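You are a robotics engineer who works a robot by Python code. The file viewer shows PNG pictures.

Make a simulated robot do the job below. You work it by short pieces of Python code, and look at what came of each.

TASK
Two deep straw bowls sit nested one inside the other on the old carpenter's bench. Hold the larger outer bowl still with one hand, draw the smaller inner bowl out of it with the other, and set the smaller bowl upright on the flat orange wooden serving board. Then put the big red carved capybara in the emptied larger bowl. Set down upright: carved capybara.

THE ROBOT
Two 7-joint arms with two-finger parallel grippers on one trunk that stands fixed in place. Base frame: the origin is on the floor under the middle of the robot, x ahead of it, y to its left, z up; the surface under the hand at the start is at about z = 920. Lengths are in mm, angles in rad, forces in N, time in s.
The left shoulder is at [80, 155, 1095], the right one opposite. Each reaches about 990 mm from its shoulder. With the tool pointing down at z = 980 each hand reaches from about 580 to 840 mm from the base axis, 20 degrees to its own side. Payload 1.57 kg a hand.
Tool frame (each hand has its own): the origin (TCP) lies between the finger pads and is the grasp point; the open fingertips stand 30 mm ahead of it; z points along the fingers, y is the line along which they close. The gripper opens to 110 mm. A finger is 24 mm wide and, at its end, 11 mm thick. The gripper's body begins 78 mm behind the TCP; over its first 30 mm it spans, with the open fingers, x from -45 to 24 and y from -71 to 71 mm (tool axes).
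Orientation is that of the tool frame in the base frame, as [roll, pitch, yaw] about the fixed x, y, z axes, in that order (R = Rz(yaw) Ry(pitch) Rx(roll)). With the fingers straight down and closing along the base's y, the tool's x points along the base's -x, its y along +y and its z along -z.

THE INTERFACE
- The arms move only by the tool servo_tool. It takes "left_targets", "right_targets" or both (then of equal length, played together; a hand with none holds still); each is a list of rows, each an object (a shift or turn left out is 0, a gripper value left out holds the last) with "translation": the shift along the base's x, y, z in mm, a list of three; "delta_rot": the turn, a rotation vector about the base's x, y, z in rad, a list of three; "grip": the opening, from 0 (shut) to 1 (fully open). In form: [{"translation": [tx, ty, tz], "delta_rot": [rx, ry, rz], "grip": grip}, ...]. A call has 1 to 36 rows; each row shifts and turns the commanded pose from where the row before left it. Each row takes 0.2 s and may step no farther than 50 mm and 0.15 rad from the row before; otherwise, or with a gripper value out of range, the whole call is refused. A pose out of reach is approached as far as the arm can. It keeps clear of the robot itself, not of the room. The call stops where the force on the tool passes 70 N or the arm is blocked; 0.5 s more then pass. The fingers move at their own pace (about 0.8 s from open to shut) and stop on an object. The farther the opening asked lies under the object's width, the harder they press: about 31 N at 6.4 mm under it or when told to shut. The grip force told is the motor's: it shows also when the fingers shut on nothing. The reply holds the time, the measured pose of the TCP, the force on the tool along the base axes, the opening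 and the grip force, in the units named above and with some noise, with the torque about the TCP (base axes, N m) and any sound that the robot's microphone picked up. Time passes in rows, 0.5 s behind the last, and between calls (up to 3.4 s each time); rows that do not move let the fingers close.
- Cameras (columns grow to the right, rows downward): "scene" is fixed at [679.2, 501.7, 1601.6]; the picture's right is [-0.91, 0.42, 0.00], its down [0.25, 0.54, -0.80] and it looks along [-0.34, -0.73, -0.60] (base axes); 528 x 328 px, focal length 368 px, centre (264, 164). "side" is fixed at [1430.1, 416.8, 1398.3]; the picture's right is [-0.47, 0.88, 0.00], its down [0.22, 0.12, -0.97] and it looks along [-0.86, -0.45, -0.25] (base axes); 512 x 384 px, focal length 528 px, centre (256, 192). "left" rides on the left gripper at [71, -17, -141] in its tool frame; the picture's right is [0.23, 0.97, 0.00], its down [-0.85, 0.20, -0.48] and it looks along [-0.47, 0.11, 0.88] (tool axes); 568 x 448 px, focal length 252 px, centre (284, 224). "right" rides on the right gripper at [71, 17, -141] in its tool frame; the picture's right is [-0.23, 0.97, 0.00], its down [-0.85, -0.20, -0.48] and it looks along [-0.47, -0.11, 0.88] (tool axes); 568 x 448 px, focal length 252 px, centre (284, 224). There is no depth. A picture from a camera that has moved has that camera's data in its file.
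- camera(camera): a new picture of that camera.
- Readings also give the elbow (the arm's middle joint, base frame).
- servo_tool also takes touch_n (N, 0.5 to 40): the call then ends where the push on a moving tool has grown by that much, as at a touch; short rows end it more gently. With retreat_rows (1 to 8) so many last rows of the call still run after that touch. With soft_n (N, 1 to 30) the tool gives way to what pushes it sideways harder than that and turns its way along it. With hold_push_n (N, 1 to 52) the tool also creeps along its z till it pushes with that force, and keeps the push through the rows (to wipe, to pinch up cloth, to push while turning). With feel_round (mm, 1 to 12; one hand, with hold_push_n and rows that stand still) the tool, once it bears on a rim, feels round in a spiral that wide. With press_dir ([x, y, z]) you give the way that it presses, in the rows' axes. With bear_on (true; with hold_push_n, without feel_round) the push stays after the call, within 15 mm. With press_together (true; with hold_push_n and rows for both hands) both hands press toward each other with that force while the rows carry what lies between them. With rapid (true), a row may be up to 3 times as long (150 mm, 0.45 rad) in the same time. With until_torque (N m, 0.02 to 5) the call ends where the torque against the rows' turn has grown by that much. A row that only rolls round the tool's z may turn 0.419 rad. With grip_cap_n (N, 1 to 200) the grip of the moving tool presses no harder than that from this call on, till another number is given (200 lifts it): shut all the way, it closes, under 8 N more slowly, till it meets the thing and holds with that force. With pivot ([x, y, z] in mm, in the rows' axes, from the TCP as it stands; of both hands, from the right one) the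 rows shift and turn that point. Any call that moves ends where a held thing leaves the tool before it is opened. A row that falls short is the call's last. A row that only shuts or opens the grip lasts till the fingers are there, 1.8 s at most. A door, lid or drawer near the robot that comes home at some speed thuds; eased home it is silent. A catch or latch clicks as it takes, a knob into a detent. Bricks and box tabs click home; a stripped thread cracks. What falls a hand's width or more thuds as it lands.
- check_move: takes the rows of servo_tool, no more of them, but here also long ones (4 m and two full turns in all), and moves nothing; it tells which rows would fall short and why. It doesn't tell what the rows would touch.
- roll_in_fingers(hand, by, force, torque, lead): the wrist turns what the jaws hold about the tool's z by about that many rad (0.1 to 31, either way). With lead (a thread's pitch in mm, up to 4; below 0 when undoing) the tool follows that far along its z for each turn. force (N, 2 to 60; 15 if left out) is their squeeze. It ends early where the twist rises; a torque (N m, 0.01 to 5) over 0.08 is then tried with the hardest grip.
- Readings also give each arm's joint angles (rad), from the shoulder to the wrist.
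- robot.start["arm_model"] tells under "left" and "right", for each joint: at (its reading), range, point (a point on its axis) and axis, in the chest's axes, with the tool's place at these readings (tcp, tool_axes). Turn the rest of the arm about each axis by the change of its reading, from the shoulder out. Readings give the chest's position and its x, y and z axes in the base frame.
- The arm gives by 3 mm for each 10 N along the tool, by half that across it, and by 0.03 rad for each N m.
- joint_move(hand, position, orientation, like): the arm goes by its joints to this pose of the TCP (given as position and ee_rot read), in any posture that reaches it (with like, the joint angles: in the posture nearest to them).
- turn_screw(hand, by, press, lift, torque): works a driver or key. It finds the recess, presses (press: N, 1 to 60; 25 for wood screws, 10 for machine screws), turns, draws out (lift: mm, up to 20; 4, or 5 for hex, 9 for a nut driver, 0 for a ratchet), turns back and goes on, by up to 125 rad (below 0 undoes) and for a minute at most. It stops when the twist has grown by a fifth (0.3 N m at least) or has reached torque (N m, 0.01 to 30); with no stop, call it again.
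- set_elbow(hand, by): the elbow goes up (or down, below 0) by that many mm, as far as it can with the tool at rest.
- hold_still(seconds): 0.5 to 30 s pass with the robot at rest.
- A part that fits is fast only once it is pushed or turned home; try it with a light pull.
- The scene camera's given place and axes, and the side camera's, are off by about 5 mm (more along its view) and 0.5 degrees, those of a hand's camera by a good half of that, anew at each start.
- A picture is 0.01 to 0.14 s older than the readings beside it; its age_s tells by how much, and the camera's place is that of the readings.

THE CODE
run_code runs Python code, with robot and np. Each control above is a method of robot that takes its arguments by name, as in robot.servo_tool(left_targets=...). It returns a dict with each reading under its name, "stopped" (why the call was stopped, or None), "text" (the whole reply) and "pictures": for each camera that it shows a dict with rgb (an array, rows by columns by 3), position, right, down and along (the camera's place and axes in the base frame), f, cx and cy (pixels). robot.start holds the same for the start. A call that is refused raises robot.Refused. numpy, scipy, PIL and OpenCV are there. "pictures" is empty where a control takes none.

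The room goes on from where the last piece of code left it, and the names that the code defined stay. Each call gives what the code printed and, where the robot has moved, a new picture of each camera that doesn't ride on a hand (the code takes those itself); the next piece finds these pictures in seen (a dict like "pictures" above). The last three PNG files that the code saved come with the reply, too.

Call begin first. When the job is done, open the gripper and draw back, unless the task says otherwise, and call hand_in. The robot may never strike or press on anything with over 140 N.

Request:
begin()

```text
The code runs in /workdir/runs/start0.
time_s: 0.0
left_position: [504.7, -89.0, 1217.5]
left_ee_rot: [3.14, -0.002, 3.141]
left_force: [0.2, -0.1, -0.3]
left_ft_torque: [0.0, 0.03, 0.02]
left_gripper_width: 109.9
left_gripper_force: 0.0
left_joint angles: [-0.595, 0.346, 0.026, 1.433, -0.14, 1.457, 0.644]
left_elbow: [218.0, 115.9, 1463.1]
right_position: [91.9, -599.4, 1268.9]
right_ee_rot: [3.139, -0.002, 3.139]
right_force: [-0.1, -0.2, -0.4]
right_ft_torque: [-0.01, 0.01, 0.0]
right_gripper_width: 110.0
right_gripper_force: 0.1
right_joint angles: [1.431, -0.017, -0.117, 1.438, -0.005, 1.56, -1.548]
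right_elbow: [79.9, -249.9, 1478.2]
chest position: [81.7, -0.8, 1094.4]
chest axes: [[1.0, 0.0002, -0.002], [-0.0002, 1.0, 0.0013], [0.002, -0.0013, 1.0]]
at 0 s; pictures: scene, side
```

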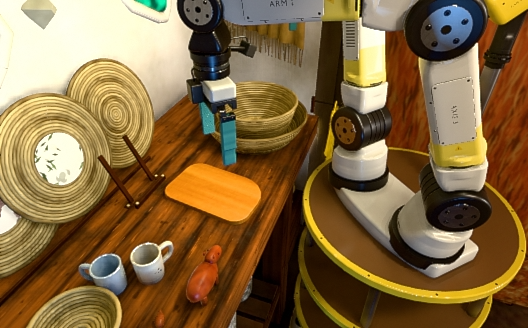

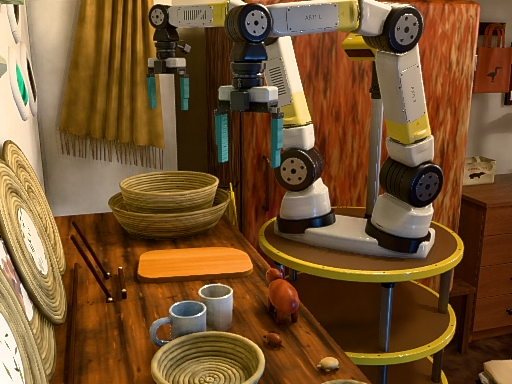

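```python
from PIL import Image
import json
def save(p,name,s=2):
    im=Image.fromarray(p['rgb']); im=im.resize((im.width*s,im.height*s),Image.LANCZOS); im.save(name)
print(robot.start.keys())
print(robot.start['arm_model'])
P={}
for c in ['scene','side','left','right']:
    r=robot.camera(camera=c); P[c]=r['pictures'][c]
    print(c,{k:v for k,v in P[c].items() if k!='rgb'})
save(P['left'],'l.png');save(P['right'],'r.png');save(P['scene'],'s.png',3)
```

```text
dict_keys(['stopped', 'text', 'time_s', 'left_position', 'left_ee_rot', 'left_force', 'left_ft_torque', 'left_gripper_width', 'left_gripper_force', 'left_joint angles', 'left_elbow', 'right_position', 'right_ee_rot', 'right_force', 'right_ft_torque', 'right_gripper_width', 'right_gripper_force', 'right_joint angles', 'right_elbow', 'chest position', 'chest axes', 'pictures', 'arm_model'])
{'left': {'at': [-0.59551, 0.34523, 0.02653, 1.43257, -0.14015, 1.4577, 0.64333], 'range': [[-2.25147, 2.25147], [-1.46608, 2.05949], [-2.56563, 2.56563], [0.03491, 2.56563], [-2.86234, 2.86234], [-2.00713, 2.00713], [-3.00197, 3.00197]], 'point': [[-1.9, 132.3, -148.0], [-2.2, 156.4, 0.1], [30.6, 152.1, 113.0], [136.4, 119.2, 367.1], [231.5, 54.6, 392.8], [419.6, -86.4, 366.9], [419.8, -86.5, 296.9]], 'axis': [[-0.002, 0.1606, 0.987], [0.5612, 0.8171, -0.1318], [-0.2783, 0.0363, -0.9598], [0.5816, 0.8016, -0.1383], [-0.7954, 0.5961, 0.1097], [0.5997, 0.8002, 0.0005], [-0.0029, 0.0015, 1.0]], 'slides': [False, False, False, False, False, False, False], 'tcp': [420.3, -86.7, 123.9], 'tool_axes': [[-1.0, -0.0002, -0.0029], [-0.0002, 1.0, -0.0015], [0.0029, -0.0015, -1.0]]}, 'right': {'at': [1.43117, -0.01676, -0.11624, 1.43763, -0.00471, 1.56032, -1.54793], 'range': [[-2.25147, 2.25147], [-1.46608, 2.05949], [-2.56563, 2.56563],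 [0.03491, 2.56563], [-2.86234, 2.86234], [-2.00713, 2.00713], [-3.00197, 3.00197]], 'point': [[-1.9, -129.9, -147.6], [-2.2, -153.6, 0.5], [-2.7, -170.3, 116.9], [-3.0, -247.3, 383.3], [-0.7, -358.9, 420.8], [4.7, -595.4, 418.7], [4.9, -595.5, 348.7]], 'axis': [[0.002, 0.1581, -0.9874], [0.9902, 0.1374, 0.024], [-0.0043, -0.1417, 0.9899], [0.9997, 0.0228, 0.0076], [0.0229, -0.9997, -0.0089], [0.9997, 0.0229, 0.0029], [0.0029, -0.0016, -1.0]], 'slides': [False, False, False, False, False, False, False], 'tcp': [5.4, -595.7, 175.7], 'tool_axes': [[-1.0, 0.0, -0.0029], [0.0, 1.0, -0.0016], [0.0029, -0.0016, -1.0]]}}
scene {'position': array([ 679.2,  501.7, 1601.6]), 'right': array([-0.9064,  0.4223,  0.    ]), 'down': array([ 0.2534,  0.5439, -0.8   ]), 'along': array([-0.3379, -0.7252, -0.6   ]), 'f': 367.8, 'cx': 264.0, 'cy': 164.0, 'age_s': 0.031}
side {'position': array([1430.1,  416.8, 1398.3]), 'right': array([-0.4684,  0.8835,  0.    ]), 'down': array([ 0.2208,  0.117 , -0.9683]), 'along': array([-0.8555, -0.4535, -0.2499]), 'f': 527.5, 'cx': 256.0, 'cy': 192.0, 'age_s': 0.049}
left {'position': array([ 433.8, -107.1, 1356. ]), 'right': array([-2.271e-01,  9.739e-01,  6.000e-04]), 'down': array([0.8561, 0.1993, 0.477 ]), 'along': array([ 0.4644,  0.1089, -0.879 ]), 'f': 252.2, 'cx': 284.0, 'cy': 224.0, 'age_s': 0.049}
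right {'position': array([  19.2, -583.1, 1410.4]), 'right': array([2.271e-01, 9.739e-01, 6.000e-04]), 'down': array([ 0.8562, -0.2   ,  0.4764]), 'along': array([ 0.4641, -0.1077, -0.8793]), 'f': 252.2, 'cx': 284.0, 'cy': 224.0, 'age_s': 0.024}
at 0 s; pictures: l.png, r.png, s.png
```

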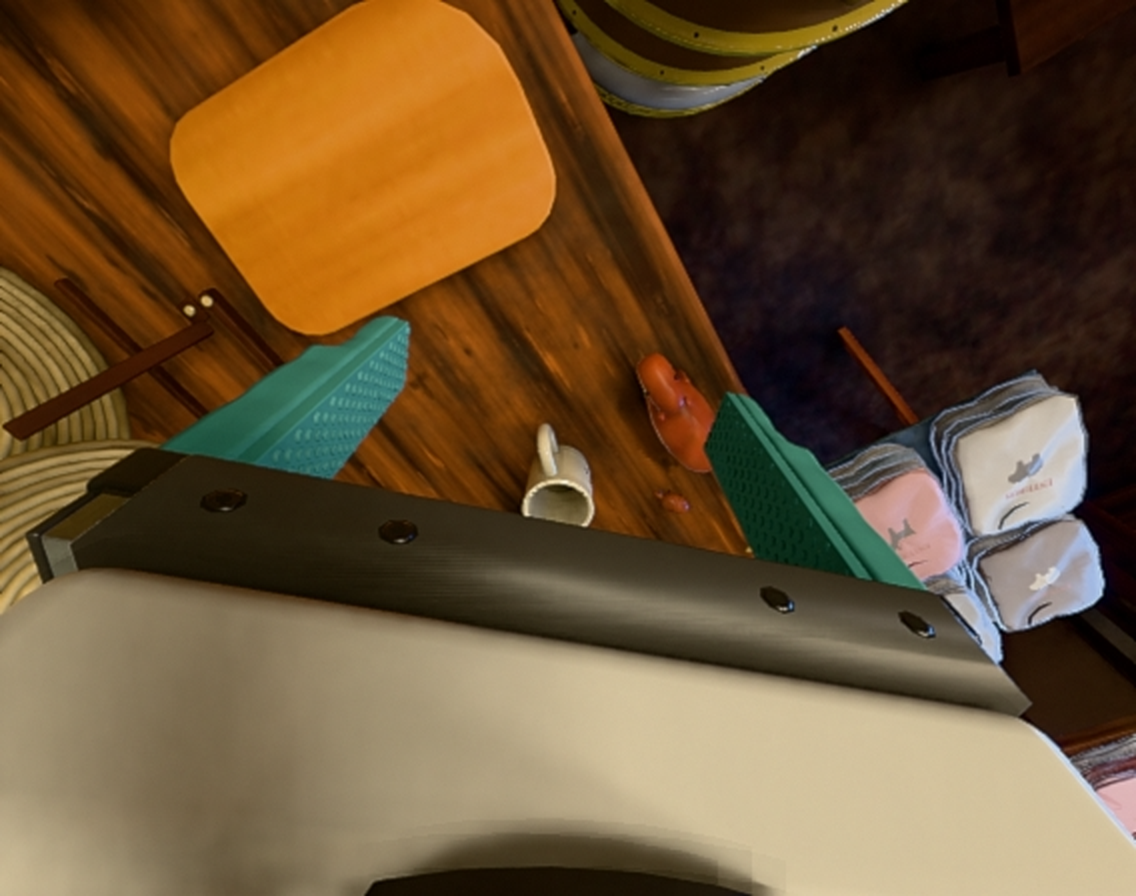

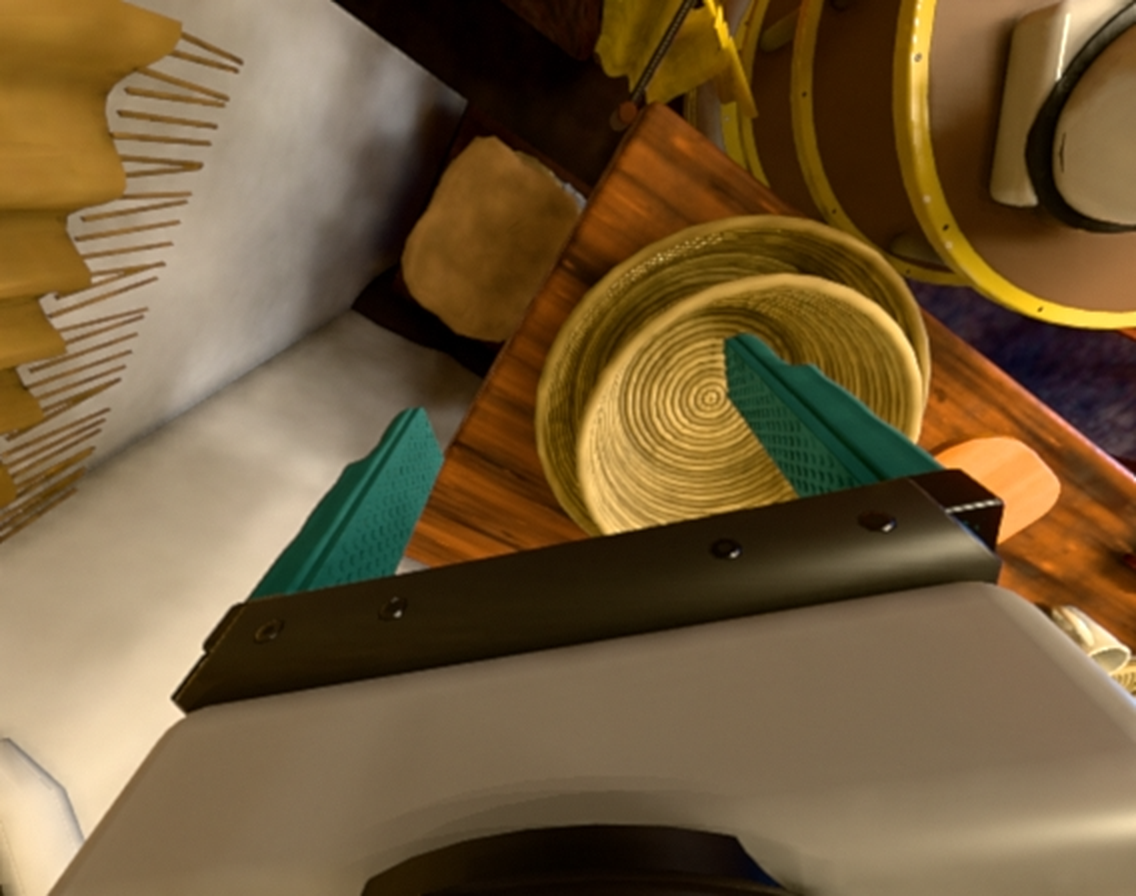

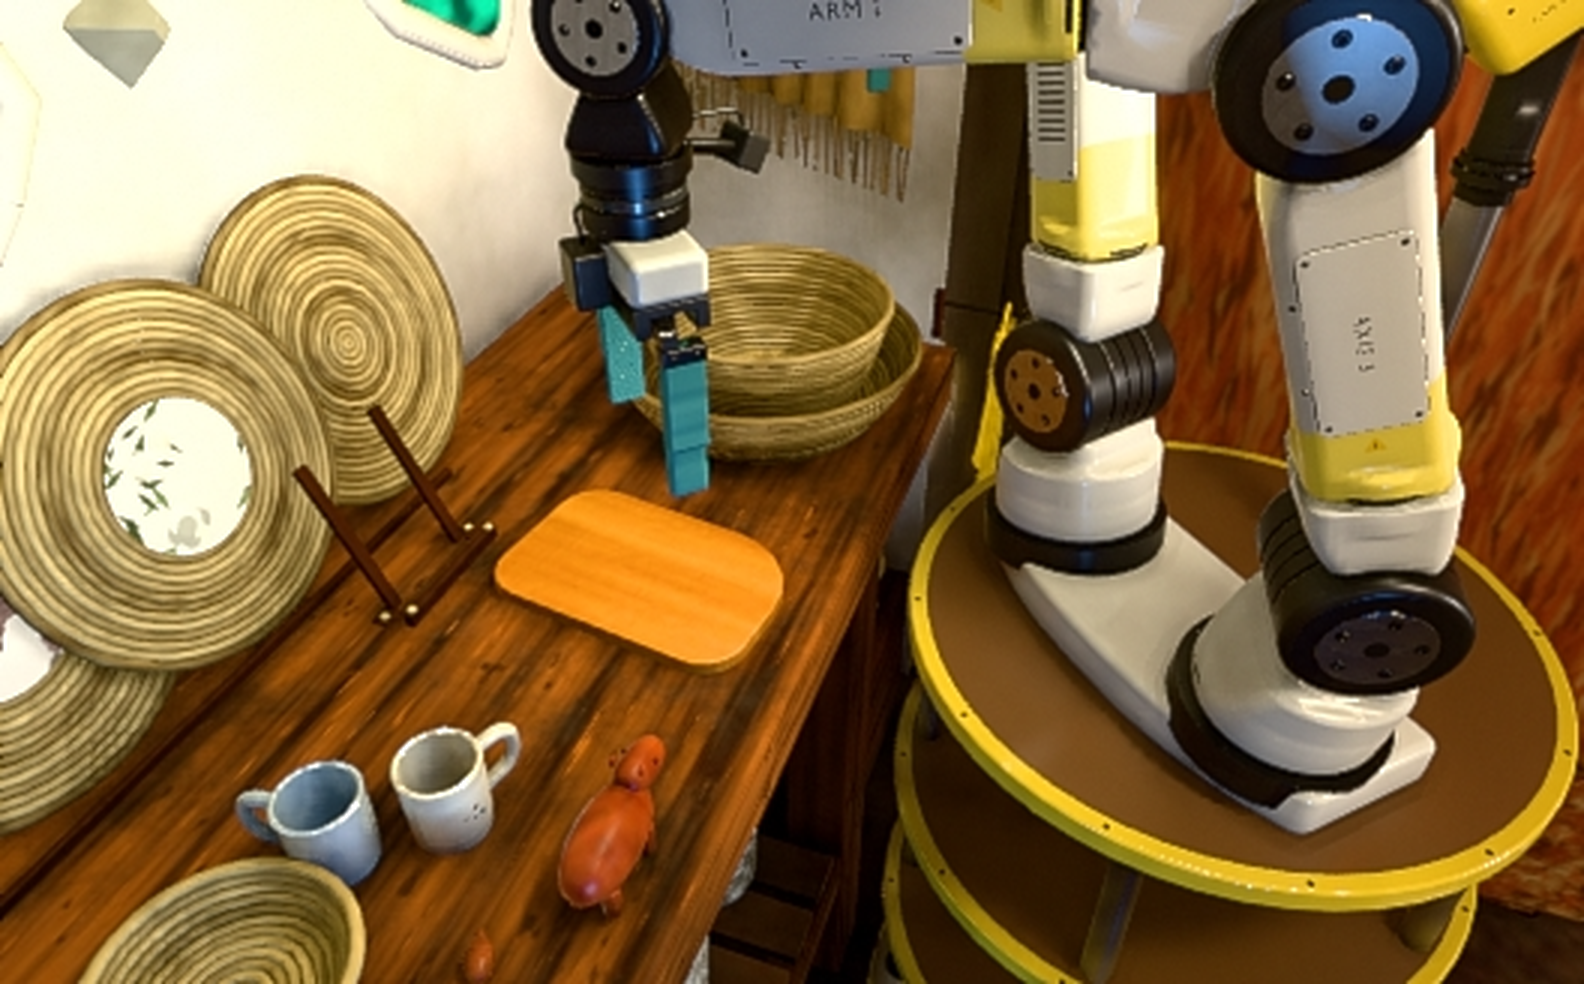

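```python
def ray(p,u,v):
    d=p['along']+p['right']*(u-p['cx'])/p['f']+p['down']*(v-p['cy'])/p['f']
    return np.array(p['position'],float), d/np.linalg.norm(d)
def onz(p,u,v,z):
    o,d=ray(p,u,v); return o+d*(z-o[2])/d[2]
def proj(p,X):
    X=np.array(X,float)-p['position']
    z=X@p['along']
    return np.stack([p['cx']+p['f']*(X@p['right'])/z,p['cy']+p['f']*(X@p['down'])/z],-1)
def tri(*obs):
    A=np.zeros((3,3));b=np.zeros(3)
    rs=[ray(*o) for o in obs]
    for o,d in rs:
        M=np.eye(3)-np.outer(d,d);A+=M;b+=M@o
    X=np.linalg.solve(A,b)
    return X,[round(float(np.linalg.norm(np.cross(X-o,d))),1) for o,d in rs]
def crop(p,box,name,s=6,grid=10):
    from PIL import ImageDraw
    im=Image.fromarray(p['rgb']).crop(box); im=im.resize((im.width*s,im.height*s),Image.BICUBIC)
    d=ImageDraw.Draw(im)
    if grid:
        for u in range((box[0]//grid+1)*grid,box[2],grid):
            x=(u-box[0])*s; d.line([(x,0),(x,8)],fill=(0,255,255)); d.text((x+2,8),str(u),fill=(0,255,255))
        for v in range((box[1]//grid+1)*grid,box[3],grid):
            y=(v-box[1])*s; d.line([(0,y),(8,y)],fill=(0,255,255)); d.text((10,y-4),str(v),fill=(0,255,255))
    im.save(name)
crop(P['side'],(90,150,350,384),'a.png',5)
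crop(P['scene'],(150,60,330,240),'b.png',6)
crop(P['right'],(240,80,500,300),'c.png',5)
for n,(u,v) in dict(b1=(165,191),b2=(196,163),b3=(259,190),b4=(241,222),cap=(205,280)).items(): print(n,onz(P['scene'],u,v,925))
print(onz(P['right'],355,199,925))
```

```text
b1 [ 601.83218073 -318.91895136  925.        ]
b2 [ 485.65504361 -409.0970833   925.        ]
b3 [ 362.1404992  -211.93720952  925.        ]
b4 [ 454.40499531 -118.69888017  925.        ]
cap [589.82780499   8.40477072 925.        ]
[ 251.41126735 -485.48066126  925.        ]
at 0 s; pictures: a.png, b.png, c.png
```

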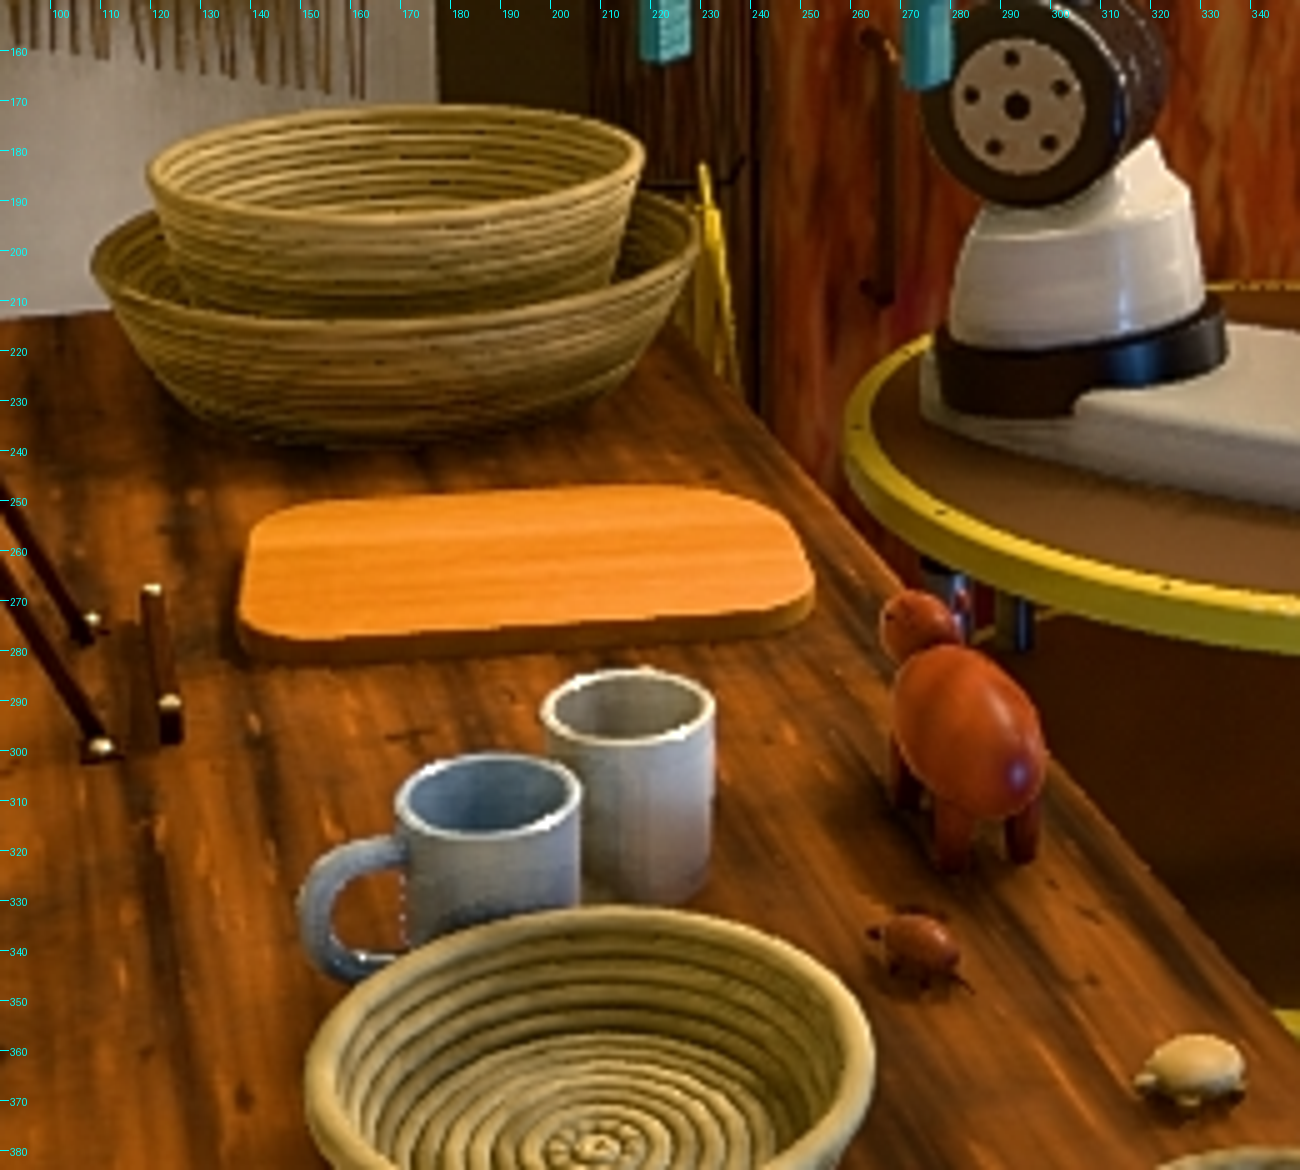

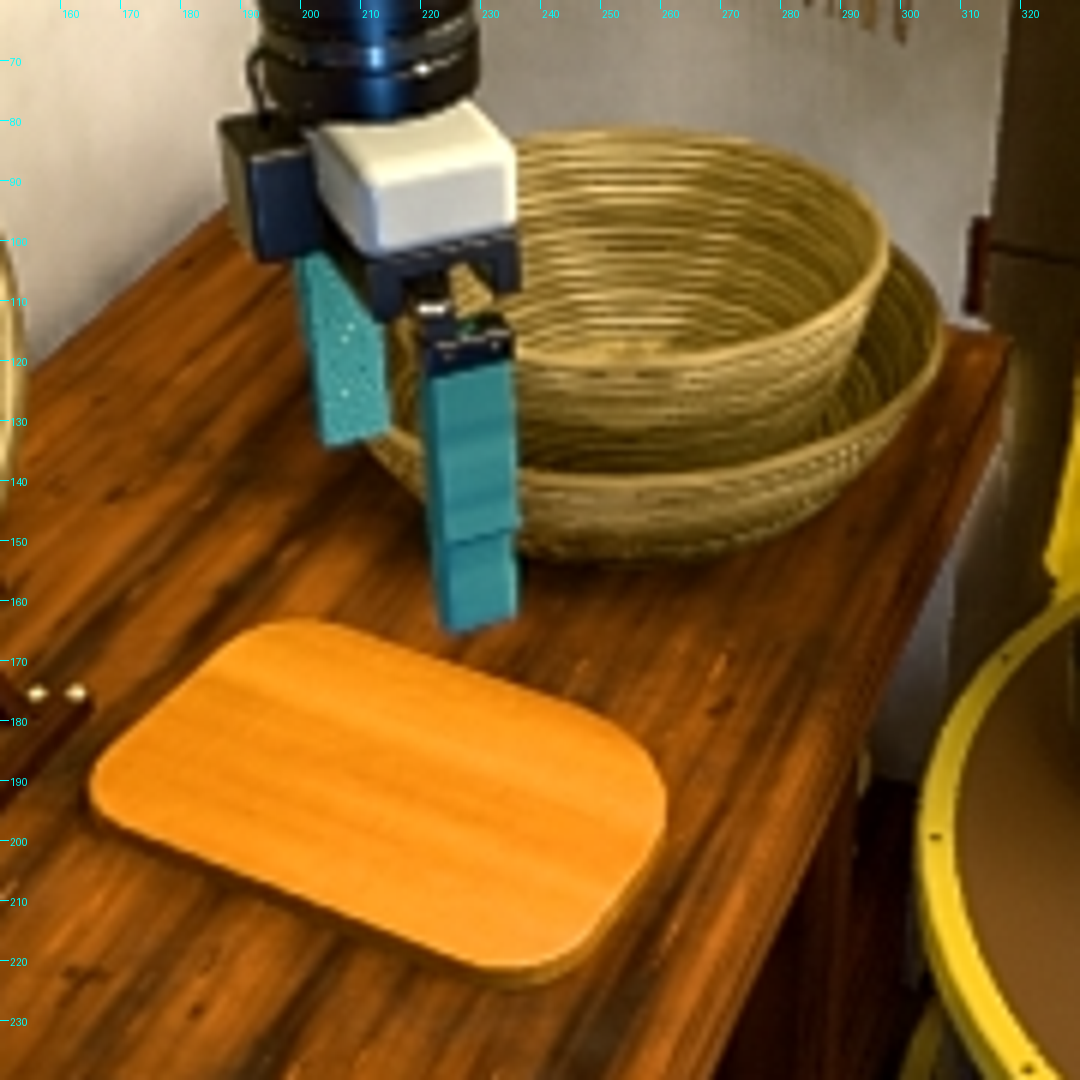

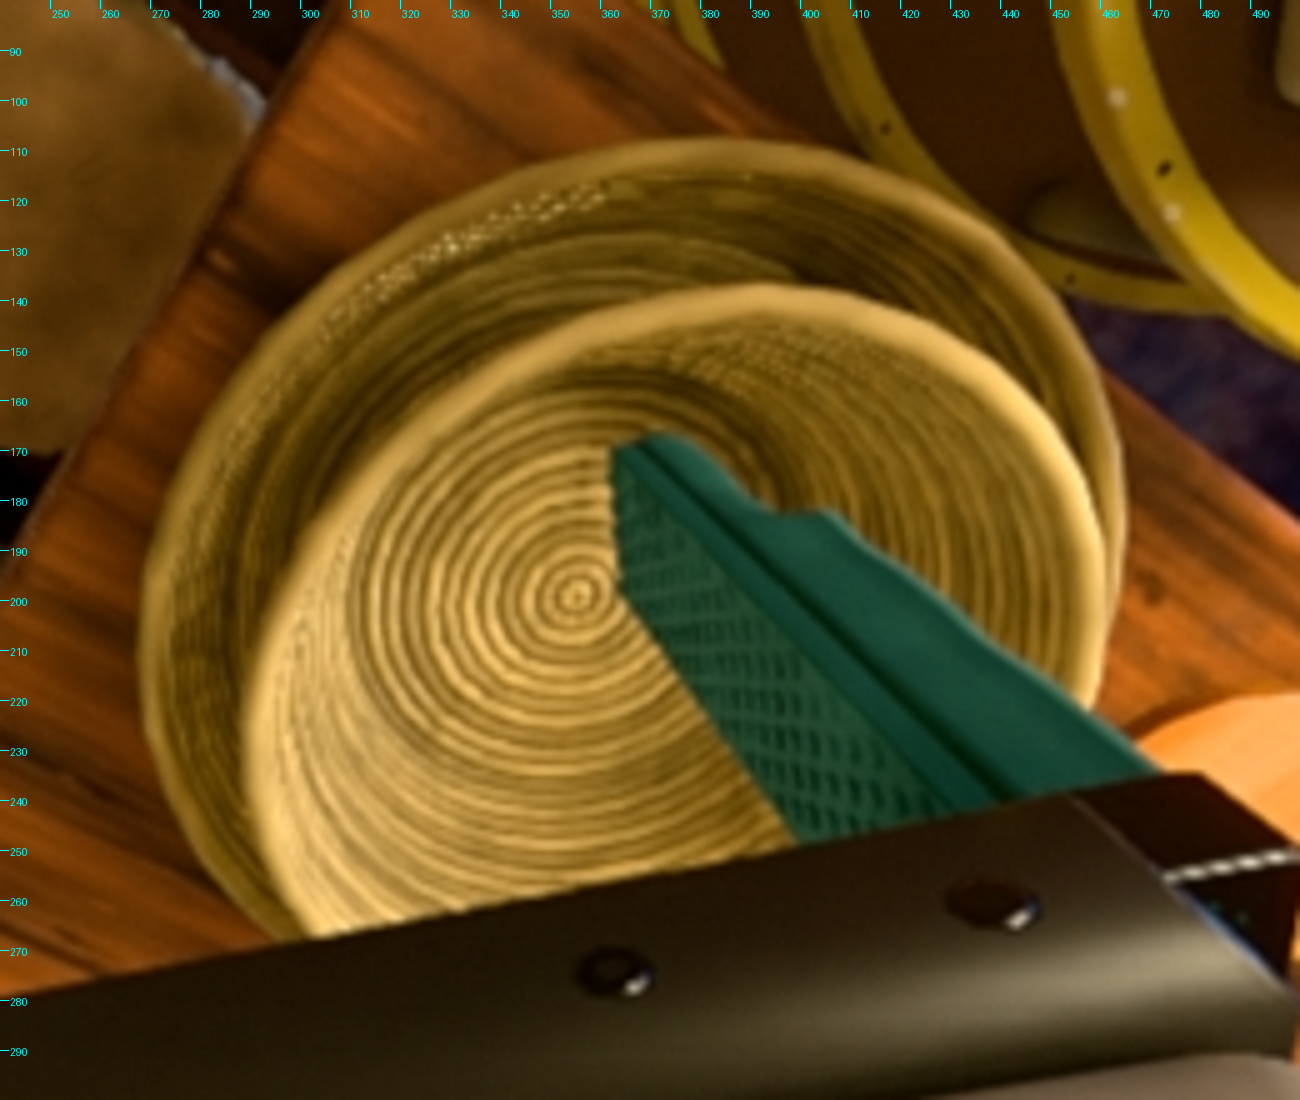

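```python
from scipy.optimize import least_squares
def cv(pts,off,s): return np.array(pts,float)/s+np.array(off)-0.5+0.5
def fitcirc(obs,x0,tilt=False):
    th=np.linspace(0,2*np.pi,1440,endpoint=False)
    def pts(x):
        C=np.stack([x[3]*np.cos(th),x[3]*np.sin(th),0*th],1)
        if tilt: C[:,2]=x[4]*C[:,0]+x[5]*C[:,1]
        return C+x[:3]
    def res(x):
        C=pts(x);out=[]
        for p,uv in obs:
            q=proj(p,C)
            t=np.roll(q,-1,0)-np.roll(q,1,0);t/=np.linalg.norm(t,axis=1)[:,None]
            for a in uv:
                i=np.argmin(((q-a)**2).sum(1)); e=a-q[i]
                out.append(e[0]*t[i,1]-e[1]*t[i,0])
        return np.array(out)
    s=least_squares(res,list(x0)+([0,0] if tilt else []),diff_step=None,x_scale=[1,1,1,1]+([.01,.01] if tilt else []))
    return s.x,np.sqrt((s.fun**2).mean())
inn=[(P['right'],cv([(320,920),(275,830),(260,740),(275,630),(340,510),(450,400),(580,330),(750,298),(900,320),(1010,385),(1075,490),(1092,590),(1085,680)],(240,80),5)),
(P['side'],cv([(155,178),(200,138),(300,118),(430,108),(560,118),(638,152),(590,188),(480,210),(380,217),(260,212),(190,198)],(90,150),5)),
(P['scene'],cv([(520,143),(630,133),(760,152),(850,198),(882,250),(850,303),(760,345),(640,362),(530,355)],(150,60),6))]
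out=[(P['right'],cv([(255,910),(190,820),(155,720),(155,600),(200,450),(280,335),(400,240),(560,175),(720,152),(880,175),(1000,250),(1080,370),(1115,500)],(240,80),5)),
(P['side'],cv([(98,265),(130,225),(140,298),(250,318),(350,325),(480,318),(600,296),(680,260),(695,232),(660,202)],(90,150),5)),
(P['scene'],cv([(895,250),(935,310),(935,355),(880,420),(780,465),(650,482),(530,478),(395,437)],(150,60),6))]
np.set_printoptions(precision=3,suppress=True)
print(fitcirc(inn,[250,-480,1050,130]),fitcirc(inn,[250,-480,1050,130],True))
print(fitcirc(out,[250,-480,1000,160]),fitcirc(out,[250,-480,1000,160],True))
print('white mug',tri((P['scene'],146,254),(P['side'],215.5,291),(P['left'],279,252)))
print('ball',tri((P['scene'],162.7,175.3),(P['side'],120.5,267.7),(P['left'],103.5,150)))
```

```text
(array([ 244.975, -486.205, 1050.326,  133.816]), np.float64(0.9574352451791187)) (array([ 244.833, -486.189, 1050.432,  133.778,   -0.003,   -0.004]), np.float64(0.9494268779090959))
(array([ 245.893, -488.306, 1002.134,  169.445]), np.float64(0.688825034642083)) (array([ 245.93 , -488.531, 1001.733,  169.442,   -0.004,    0.008]), np.float64(0.6512340250454579))
white mug (array([688.74 , -58.469, 986.866]), [2.4, 0.5, 2.8])
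ball (array([ 591.254, -375.614,  934.783]), [3.0, 0.9, 2.2])
at 0 s; pictures: none, as the robot has not moved
```

```python
from PIL import ImageDraw
C0=np.array([245.5,-487.])
def silR(p,u,v,C):
    o,d=ray(p,u,v); t=((C-o[:2])@d[:2])/(d[:2]@d[:2]); X=o+t*d
    return round(float(np.linalg.norm(X[:2]-C)),1),round(float(X[2]),1)
print('inner',[silR(P['side'],*a,C0) for a in cv([(147,178),(160,225),(175,265),(190,300),(645,155),(633,200),(622,240),(612,275)],(90,150),5)])
print('outer',[silR(P['side'],*a,C0) for a in cv([(91,265),(110,310),(135,355),(165,392),(200,418),(701,240),(685,290),(660,335),(630,375),(590,400)],(90,150),5)])
print('bench edge',[onz(P['right'],u/2,v/2,920) for u,v in [(660,103),(1136,483),(405,560)]],[onz(P['left'],u/2,v/2,920) for u,v in [(553,0),(745,390)]])
print('back edge',[onz(P['scene'],u/3,v/3,920) for u,v in [(560,290),(465,365)]])
print('wall floor',[onz(P['right'],u/2,v/2,0) for u,v in [(465,100),(335,0),(355,308)]])
print('curtain corner',tri((P['right'],91,15),(P['side'],163,146),(P['scene'],304,47)))
bl=[(172,150),(185,125),(270,70),(360,8),(450,5),(495,45),(553,165),(550,210),(525,238),(430,283),(335,330),(300,332),(275,312),(180,190)]
print(np.array([onz(P['left'],u/2,v/2,932) for u,v in bl]))
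bs=[(90,790),(110,750),(230,635),(300,618),(350,630),(600,712),(660,780),(662,835),(575,940),(520,968),(460,958),(110,818)]
print(np.array([onz(P['scene'],*a,932) for a in cv(bs,(150,60),6)]))
```

```text
inner [(143.2, 1046.9), (137.8, 1019.2), (131.0, 995.2), (124.0, 973.9), (137.5, 1049.1), (130.1, 1022.3), (123.2, 998.3), (117.0, 977.2)]
outer [(176.6, 999.9), (168.1, 972.6), (156.2, 944.7), (141.1, 920.8), (122.6, 903.0), (169.0, 998.7), (159.3, 968.3), (144.3, 940.7), (126.3, 916.0), (102.5, 900.5)]
bench edge [array([ -13.398, -498.969,  920.   ]), array([471.136, -17.563, 920.   ]), array([ 387.345, -878.991,  920.   ])] [array([ 336.999, -139.591,  920.   ]), array([567.484,  92.648, 920.   ])]
back edge [array([ 388.085, -871.234,  920.   ]), array([ 547.088, -723.43 ,  920.   ])]
wall floor [array([-182.759, -779.917,    0.   ]), array([-415.241, -994.451,    0.   ]), array([  201.19, -1229.14,     0.  ])]
curtain corner (array([ -87.177, -763.796, 1084.357]), [4.6, 5.2, 4.4])
[[ 483.787 -389.496  932.   ]
 [ 465.513 -378.418  932.   ]
 [ 419.061 -318.218  932.   ]
 [ 372.018 -259.818  932.   ]
 [ 357.249 -203.123  932.   ]
 [ 370.974 -171.458  932.   ]
 [ 430.408 -118.889  932.   ]
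 [ 460.127 -114.74   932.   ]
 [ 483.9   -129.566  932.   ]
 [ 534.756 -198.333  932.   ]
 [ 591.71  -272.958  932.   ]
 [ 600.216 -301.901  932.   ]
 [ 587.545 -321.869  932.   ]
 [ 509.734 -387.212  932.   ]]
[[ 603.267 -307.645  932.   ]
 [ 588.279 -332.076  932.   ]
 [ 512.722 -395.591  932.   ]
 [ 476.616 -394.53   932.   ]
 [ 456.776 -374.127  932.   ]
 [ 368.409 -260.815  932.   ]
 [ 362.907 -203.383  932.   ]
 [ 377.668 -168.806  932.   ]
 [ 438.514 -124.438  932.   ]
 [ 465.728 -119.017  932.   ]
 [ 486.473 -135.088  932.   ]
 [ 599.422 -284.673  932.   ]]
at 0 s; pictures: none, as the robot has not moved
```

```python
from scipy.spatial.transform import Rotation as Rot
last=robot.start
def pose(h,r=None):
    r=r or last
    return np.array(r[h+'_position'],float), Rot.from_euler('xyz',r[h+'_ee_rot'])
def rimR(phi,alpha,sg):
    phi=np.radians(phi);a=np.radians(alpha)
    r=np.array([np.cos(phi),np.sin(phi),0]);k=np.array([0,0,1.])
    z=-r*np.sin(a)-k*np.cos(a); y=sg*(r*np.cos(a)-k*np.sin(a))
    return Rot.from_matrix(np.stack([np.cross(y,z),y,z],1))
def rimP(C,phi,R,z):
    phi=np.radians(phi); return np.array([C[0]+R*np.cos(phi),C[1]+R*np.sin(phi),z])
def seg(p0,R0,p1,R1,step=30,rstep=0.1,grip=None):
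    d=np.array(p1,float)-p0; w=(R1*R0.inv()).as_rotvec()
    n=max(1,int(np.ceil(max(np.linalg.norm(d)/step,np.linalg.norm(w)/rstep))))
    rows=[{'translation':(d/n).tolist(),'delta_rot':(w/n).tolist()} for _ in range(n)]
    if grip is not None:
        for r in rows: r['grip']=grip
    return rows
def path(h,wps,**k):
    p,R=pose(h);rows=[]
    for q,S in wps:
        S=R if S is None else S; q=np.array(q,float)
        rows+=seg(p,R,q,S,**k);p,R=q,S
    return rows
def show(r,hs=('left','right')):
    print('t',r['time_s'],'stopped',r['stopped'])
    for h in hs: print(' ',h,r[h+'_position'],r[h+'_ee_rot'],'F',r[h+'_force'],'T',r[h+'_ft_torque'],'w',r[h+'_gripper_width'],r[h+'_gripper_force'],'elb',r[h+'_elbow'])
    for l in r['text'].split('\n'):
        if not l.startswith(('left_','right_','chest','time_s')) and l.strip(): print('  >',l)
def run(h,rows,**k):
    global last
    last=robot.servo_tool(**{h+'_targets':rows},**k); show(last,(h,)); return last
def go(h,wps,step=30,rstep=0.1,grip=None,**k):
    return run(h,path(h,wps,step=step,rstep=rstep,grip=grip),**k)
def chk(h,wps):
    r=robot.check_move(**{h+'_targets':path(h,wps,step=150,rstep=0.45)}); print(h,r['text'])
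def cam(c,name=None,s=2):
    p=robot.camera(camera=c)['pictures'][c]
    if name: save(p,name,s)
    return p
CI=np.array([245.,-486.]);CO=np.array([246.,-488.]);CB=np.array([479.,-254.])
for phi in (270,255):
    R=rimR(phi,22,-1);g=rimP(CO,phi,167,995);z=R.as_matrix()[:,2]
    chk('right',[(g-z*200,R),(g,R)])
for phi in (60,75):
    R=rimR(phi,16,1);g=rimP(CI,phi,130,1038);z=R.as_matrix()[:,2]
    chk('left',[(g-z*150,R),(g,R),(g+[0,0,150],R),(rimP(CB,phi,130,1190),R),(rimP(CB,phi,130,1040),R)])
```

```text
right right hand would fall short: row 2 (row 2: joint 6 at its end (1 is at the shoulder); short by 28.0 mm and 0.052 rad; another posture of the arm reaches the last pose)
right every row is in reach
left every row is in reach
left every row is in reach
at 0 s; pictures: scene, side
```

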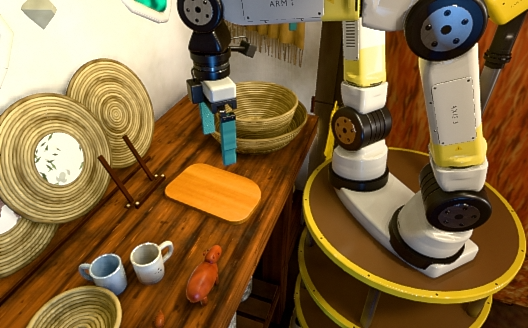

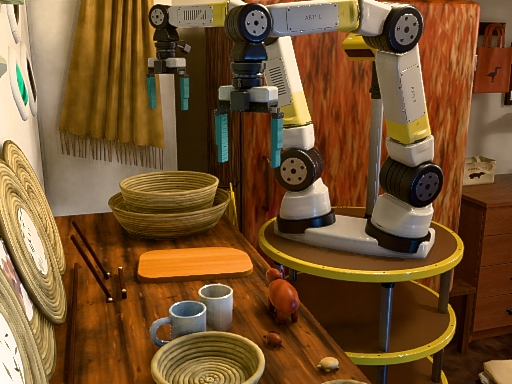

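```python
RR=rimR(240,22,-1);gR=rimP(CO,240,167,995);zR=RR.as_matrix()[:,2]
chk('right',[(gR-zR*140,RR),(gR,RR)])
go('right',[(gR-zR*140,RR)],step=20,rstep=0.08)
print(last['right_joint angles'])
r1=cam('right','r.png')
```

```text
right every row is in reach
t 2.9 stopped None
  right [134.3, -677.1, 1126.7] [2.761, 0.001, 2.624] F [-0.4, -0.7, -0.5] T [-0.02, 0.02, 0.01] w 110.0 0.1 elb [97.6, -406.6, 1399.6]
  > right joints allow a turn about the tool's z of: [4.538, -2.094]
[1.452, 0.433, -0.166, 1.223, 0.25, 1.667, -1.105]
at 3 s; pictures: scene, side, r.png
```

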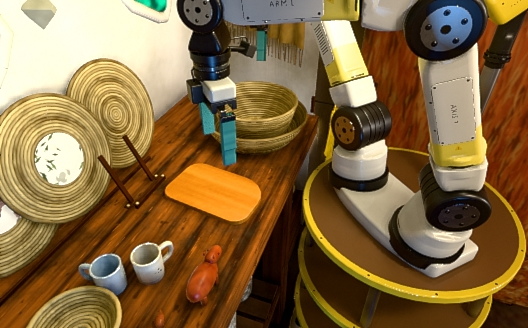

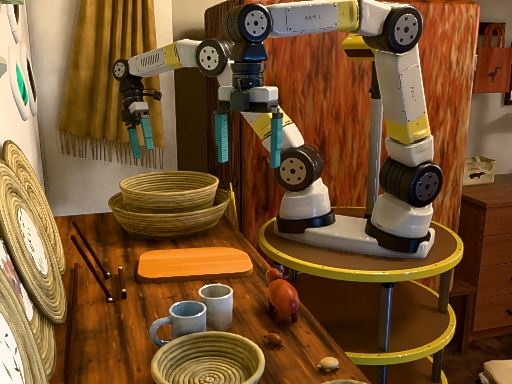

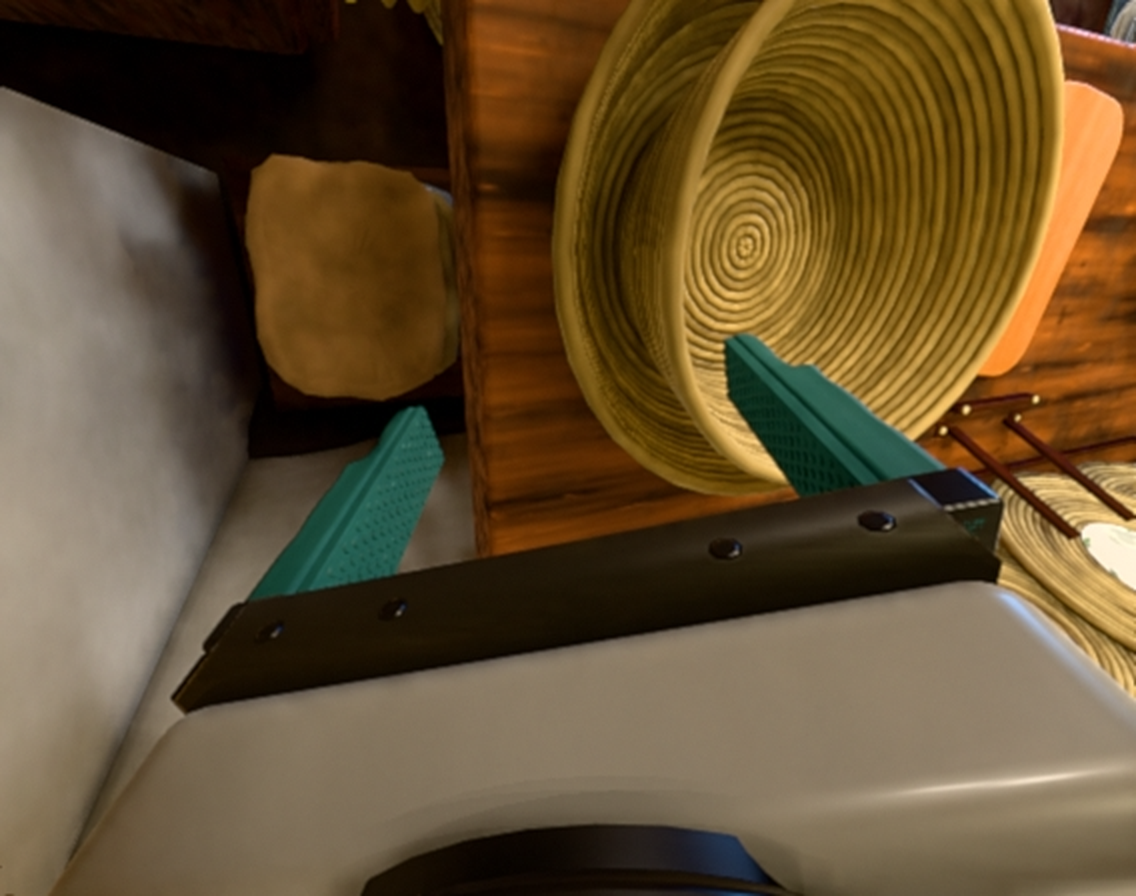

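```python
def overlay(p,name,circs=(),pts=(),s=2,box=None):
    im=Image.fromarray(p['rgb']); 
    box=box or (0,0,im.width,im.height)
    im=im.crop(box); im=im.resize((im.width*s,im.height*s),Image.BICUBIC); d=ImageDraw.Draw(im)
    th=np.linspace(0,2*np.pi,120)
    for (cx,cy,cz,R) in circs:
        X=np.stack([cx+R*np.cos(th),cy+R*np.sin(th),cz+0*th],1)
        for u,v in (proj(p,X)-box[:2])*s: d.ellipse([u-1.2,v-1.2,u+1.2,v+1.2],fill=(255,0,255))
    for X in pts:
        u,v=(proj(p,X)-box[:2])*s; d.line([u-6,v,u+6,v],fill=(0,255,255));d.line([u,v-6,u,v+6],fill=(0,255,255))
    im.save(name)
run('right',[{'grip':0.34}])
RL=rimR(60,16,1);gL=rimP(CI,60,130,1038);zL=RL.as_matrix()[:,2]
go('left',[(gL-zL*150,RL)],step=20,rstep=0.08,grip=0.4)
print(last['left_joint angles'])
circs=[(245,-486,1050.3,133.8),(246,-488,1002,169.4)]
r2=cam('right');l2=cam('left')
overlay(r2,'r.png',circs,[gR]);overlay(l2,'l.png',circs,[gL])
```

```text
t 4.0 stopped None
  right [133.6, -676.1, 1125.5] [2.761, 0.002, 2.618] F [0.2, -0.4, -1.4] T [0.03, 0.01, 0.01] w 37.6 0.0 elb [97.6, -406.6, 1399.6]
  > right joints allow a turn about the tool's z of: [4.538, -2.094]
t 8.2 stopped None
  left [329.0, -334.6, 1182.4] [-2.865, -0.004, 2.618] F [1.1, -0.8, 0.8] T [0.01, 0.0, 0.01] w 44.3 0.0 elb [214.6, 42.7, 1447.3]
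  > left joints allow a turn about the tool's z of: [4.363, -2.618]
[-0.841, 0.483, 0.29, 1.449, 0.026, 1.216, 0.579]
at 8 s; pictures: scene, side, r.png, l.png
```

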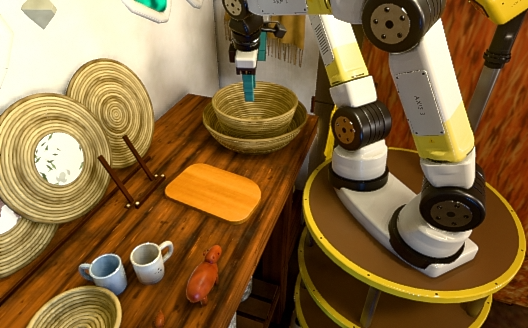

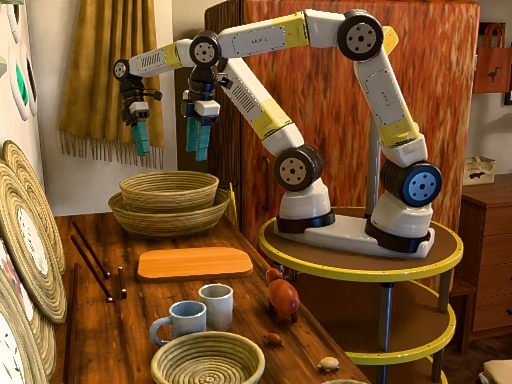

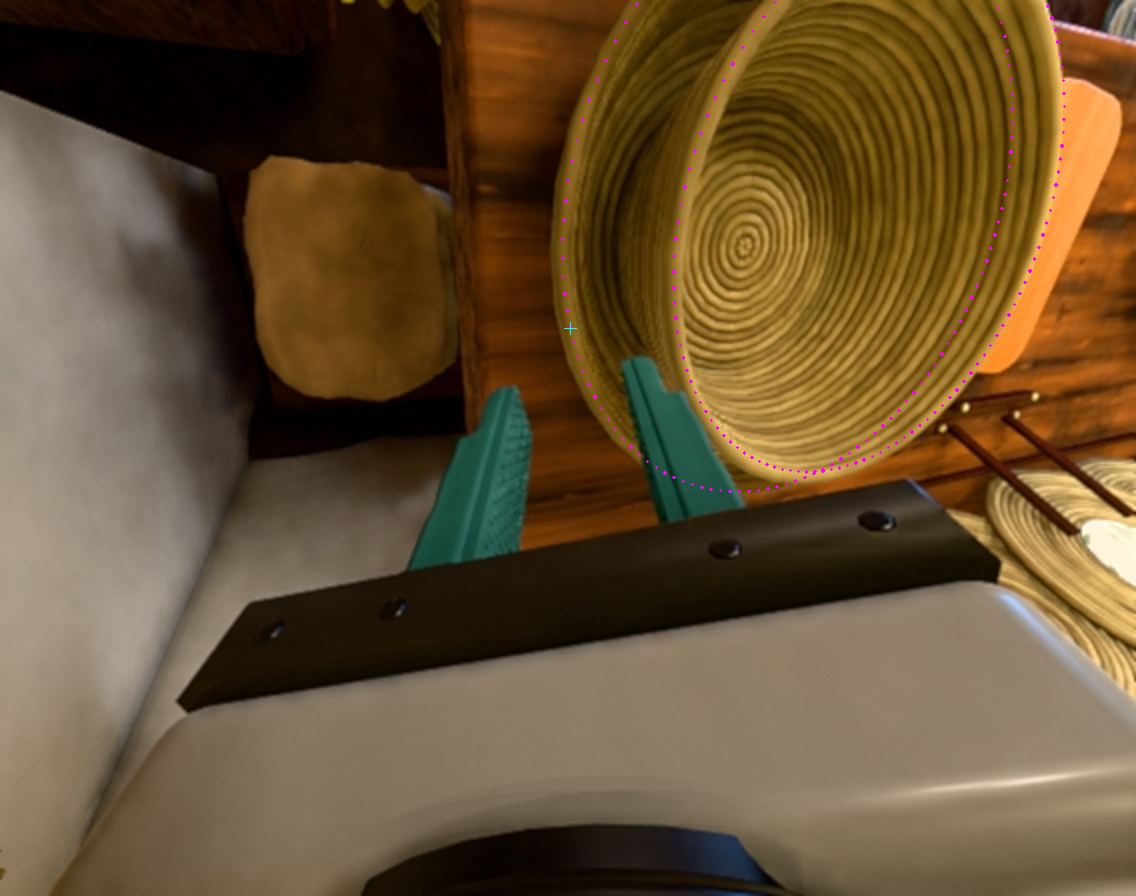

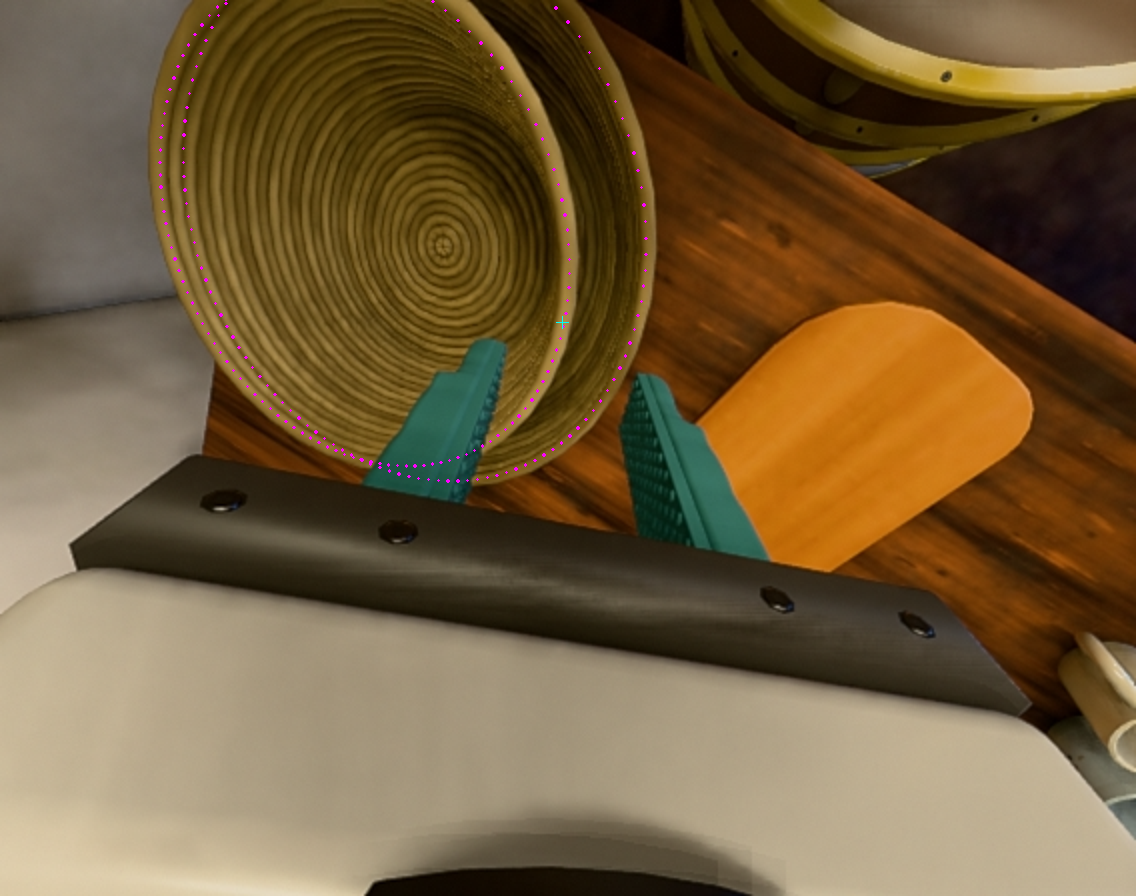

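```python
print('inner floor',tri((r2,372.5,123),(l2,221,123),(P['right'],355.3,199.3)))
run('right',[{'grip':0.29}])
go('right',[(gR-zR*55,RR)],step=15,touch_n=5)
r3=cam('right');overlay(r3,'r.png',circs,[gR,gR+zR*30],s=3,box=(150,40,450,300))
```

```text
inner floor (array([ 244.434, -487.484,  936.848]), [1.8, 3.1, 1.9])
t 9.2 stopped None
  right [133.5, -676.3, 1125.6] [2.759, -0.003, 2.619] F [0.3, -0.3, -0.1] T [0.02, 0.0, -0.05] w 31.4 0.0 elb [97.0, -407.4, 1400.2]
  > right joints allow a turn about the tool's z of: [4.538, -2.094]
t 13.0 stopped None
  right [150.9, -649.6, 1046.2] [2.756, 0.005, 2.618] F [-0.5, 0.4, 0.9] T [0.0, 0.01, 0.0] w 31.4 0.1 elb [104.1, -399.5, 1403.7]
  > right joints allow a turn about the tool's z of: [4.538, -2.094]
at 13 s; pictures: scene, side, r.png
```

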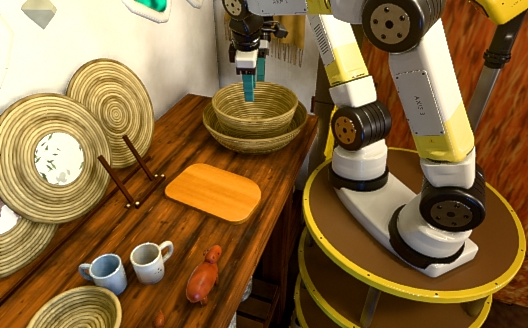

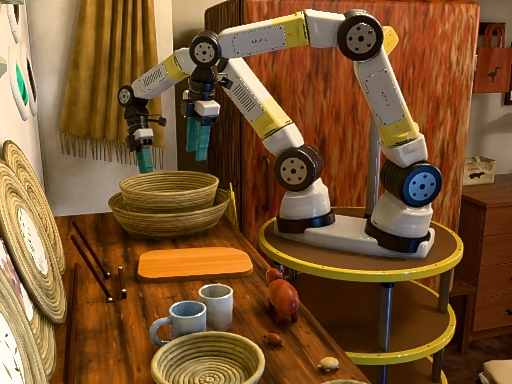

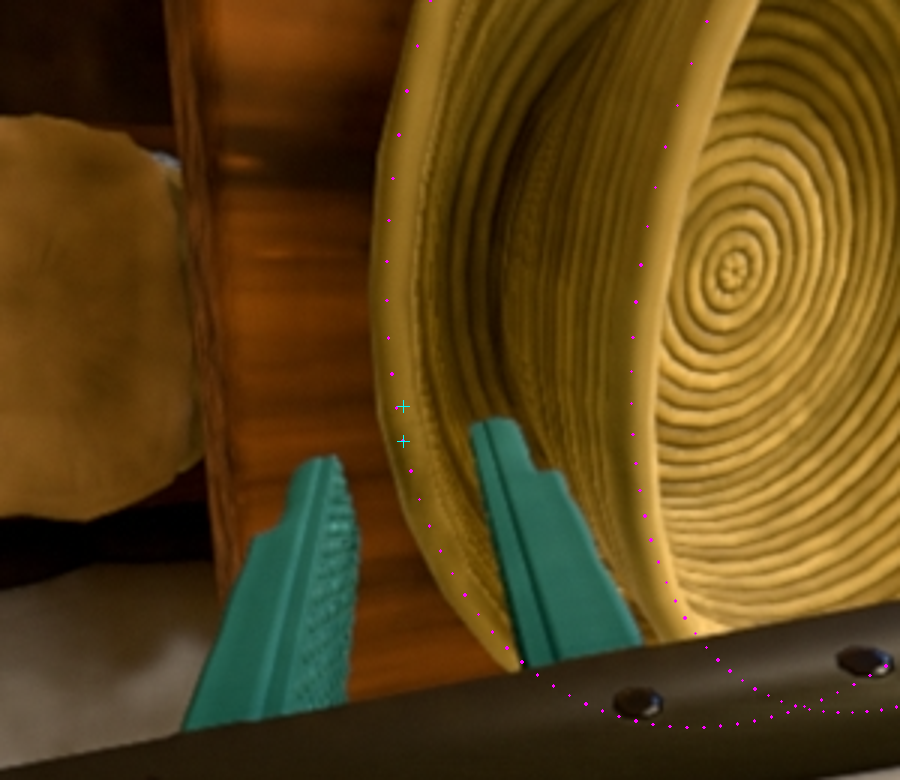

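```python
go('right',[(gR,RR)],step=8,touch_n=4)
r3=cam('right');overlay(r3,'r.png',circs,[gR,gR+zR*30],s=3,box=(150,40,450,300))
```

```text
t 15.9 stopped stopped in row 7 (right hand): the force on the tool changed by as much as was asked; the commanded pose now lies on the row's line, as far along as the tool got
  right [162.5, -635.0, 999.3] [2.756, 0.005, 2.618] F [-0.9, 0.0, -0.2] T [-0.03, -0.02, -0.03] w 31.4 0.0 elb [107.1, -404.6, 1396.3]
  > right joints allow a turn about the tool's z of: [4.538, -2.094]
  > stopped in row 7 (right hand): the force on the tool changed by as much as was asked; the commanded pose now lies on the row's line, as far along as the tool got
at 16 s; pictures: scene, side, r.png
```

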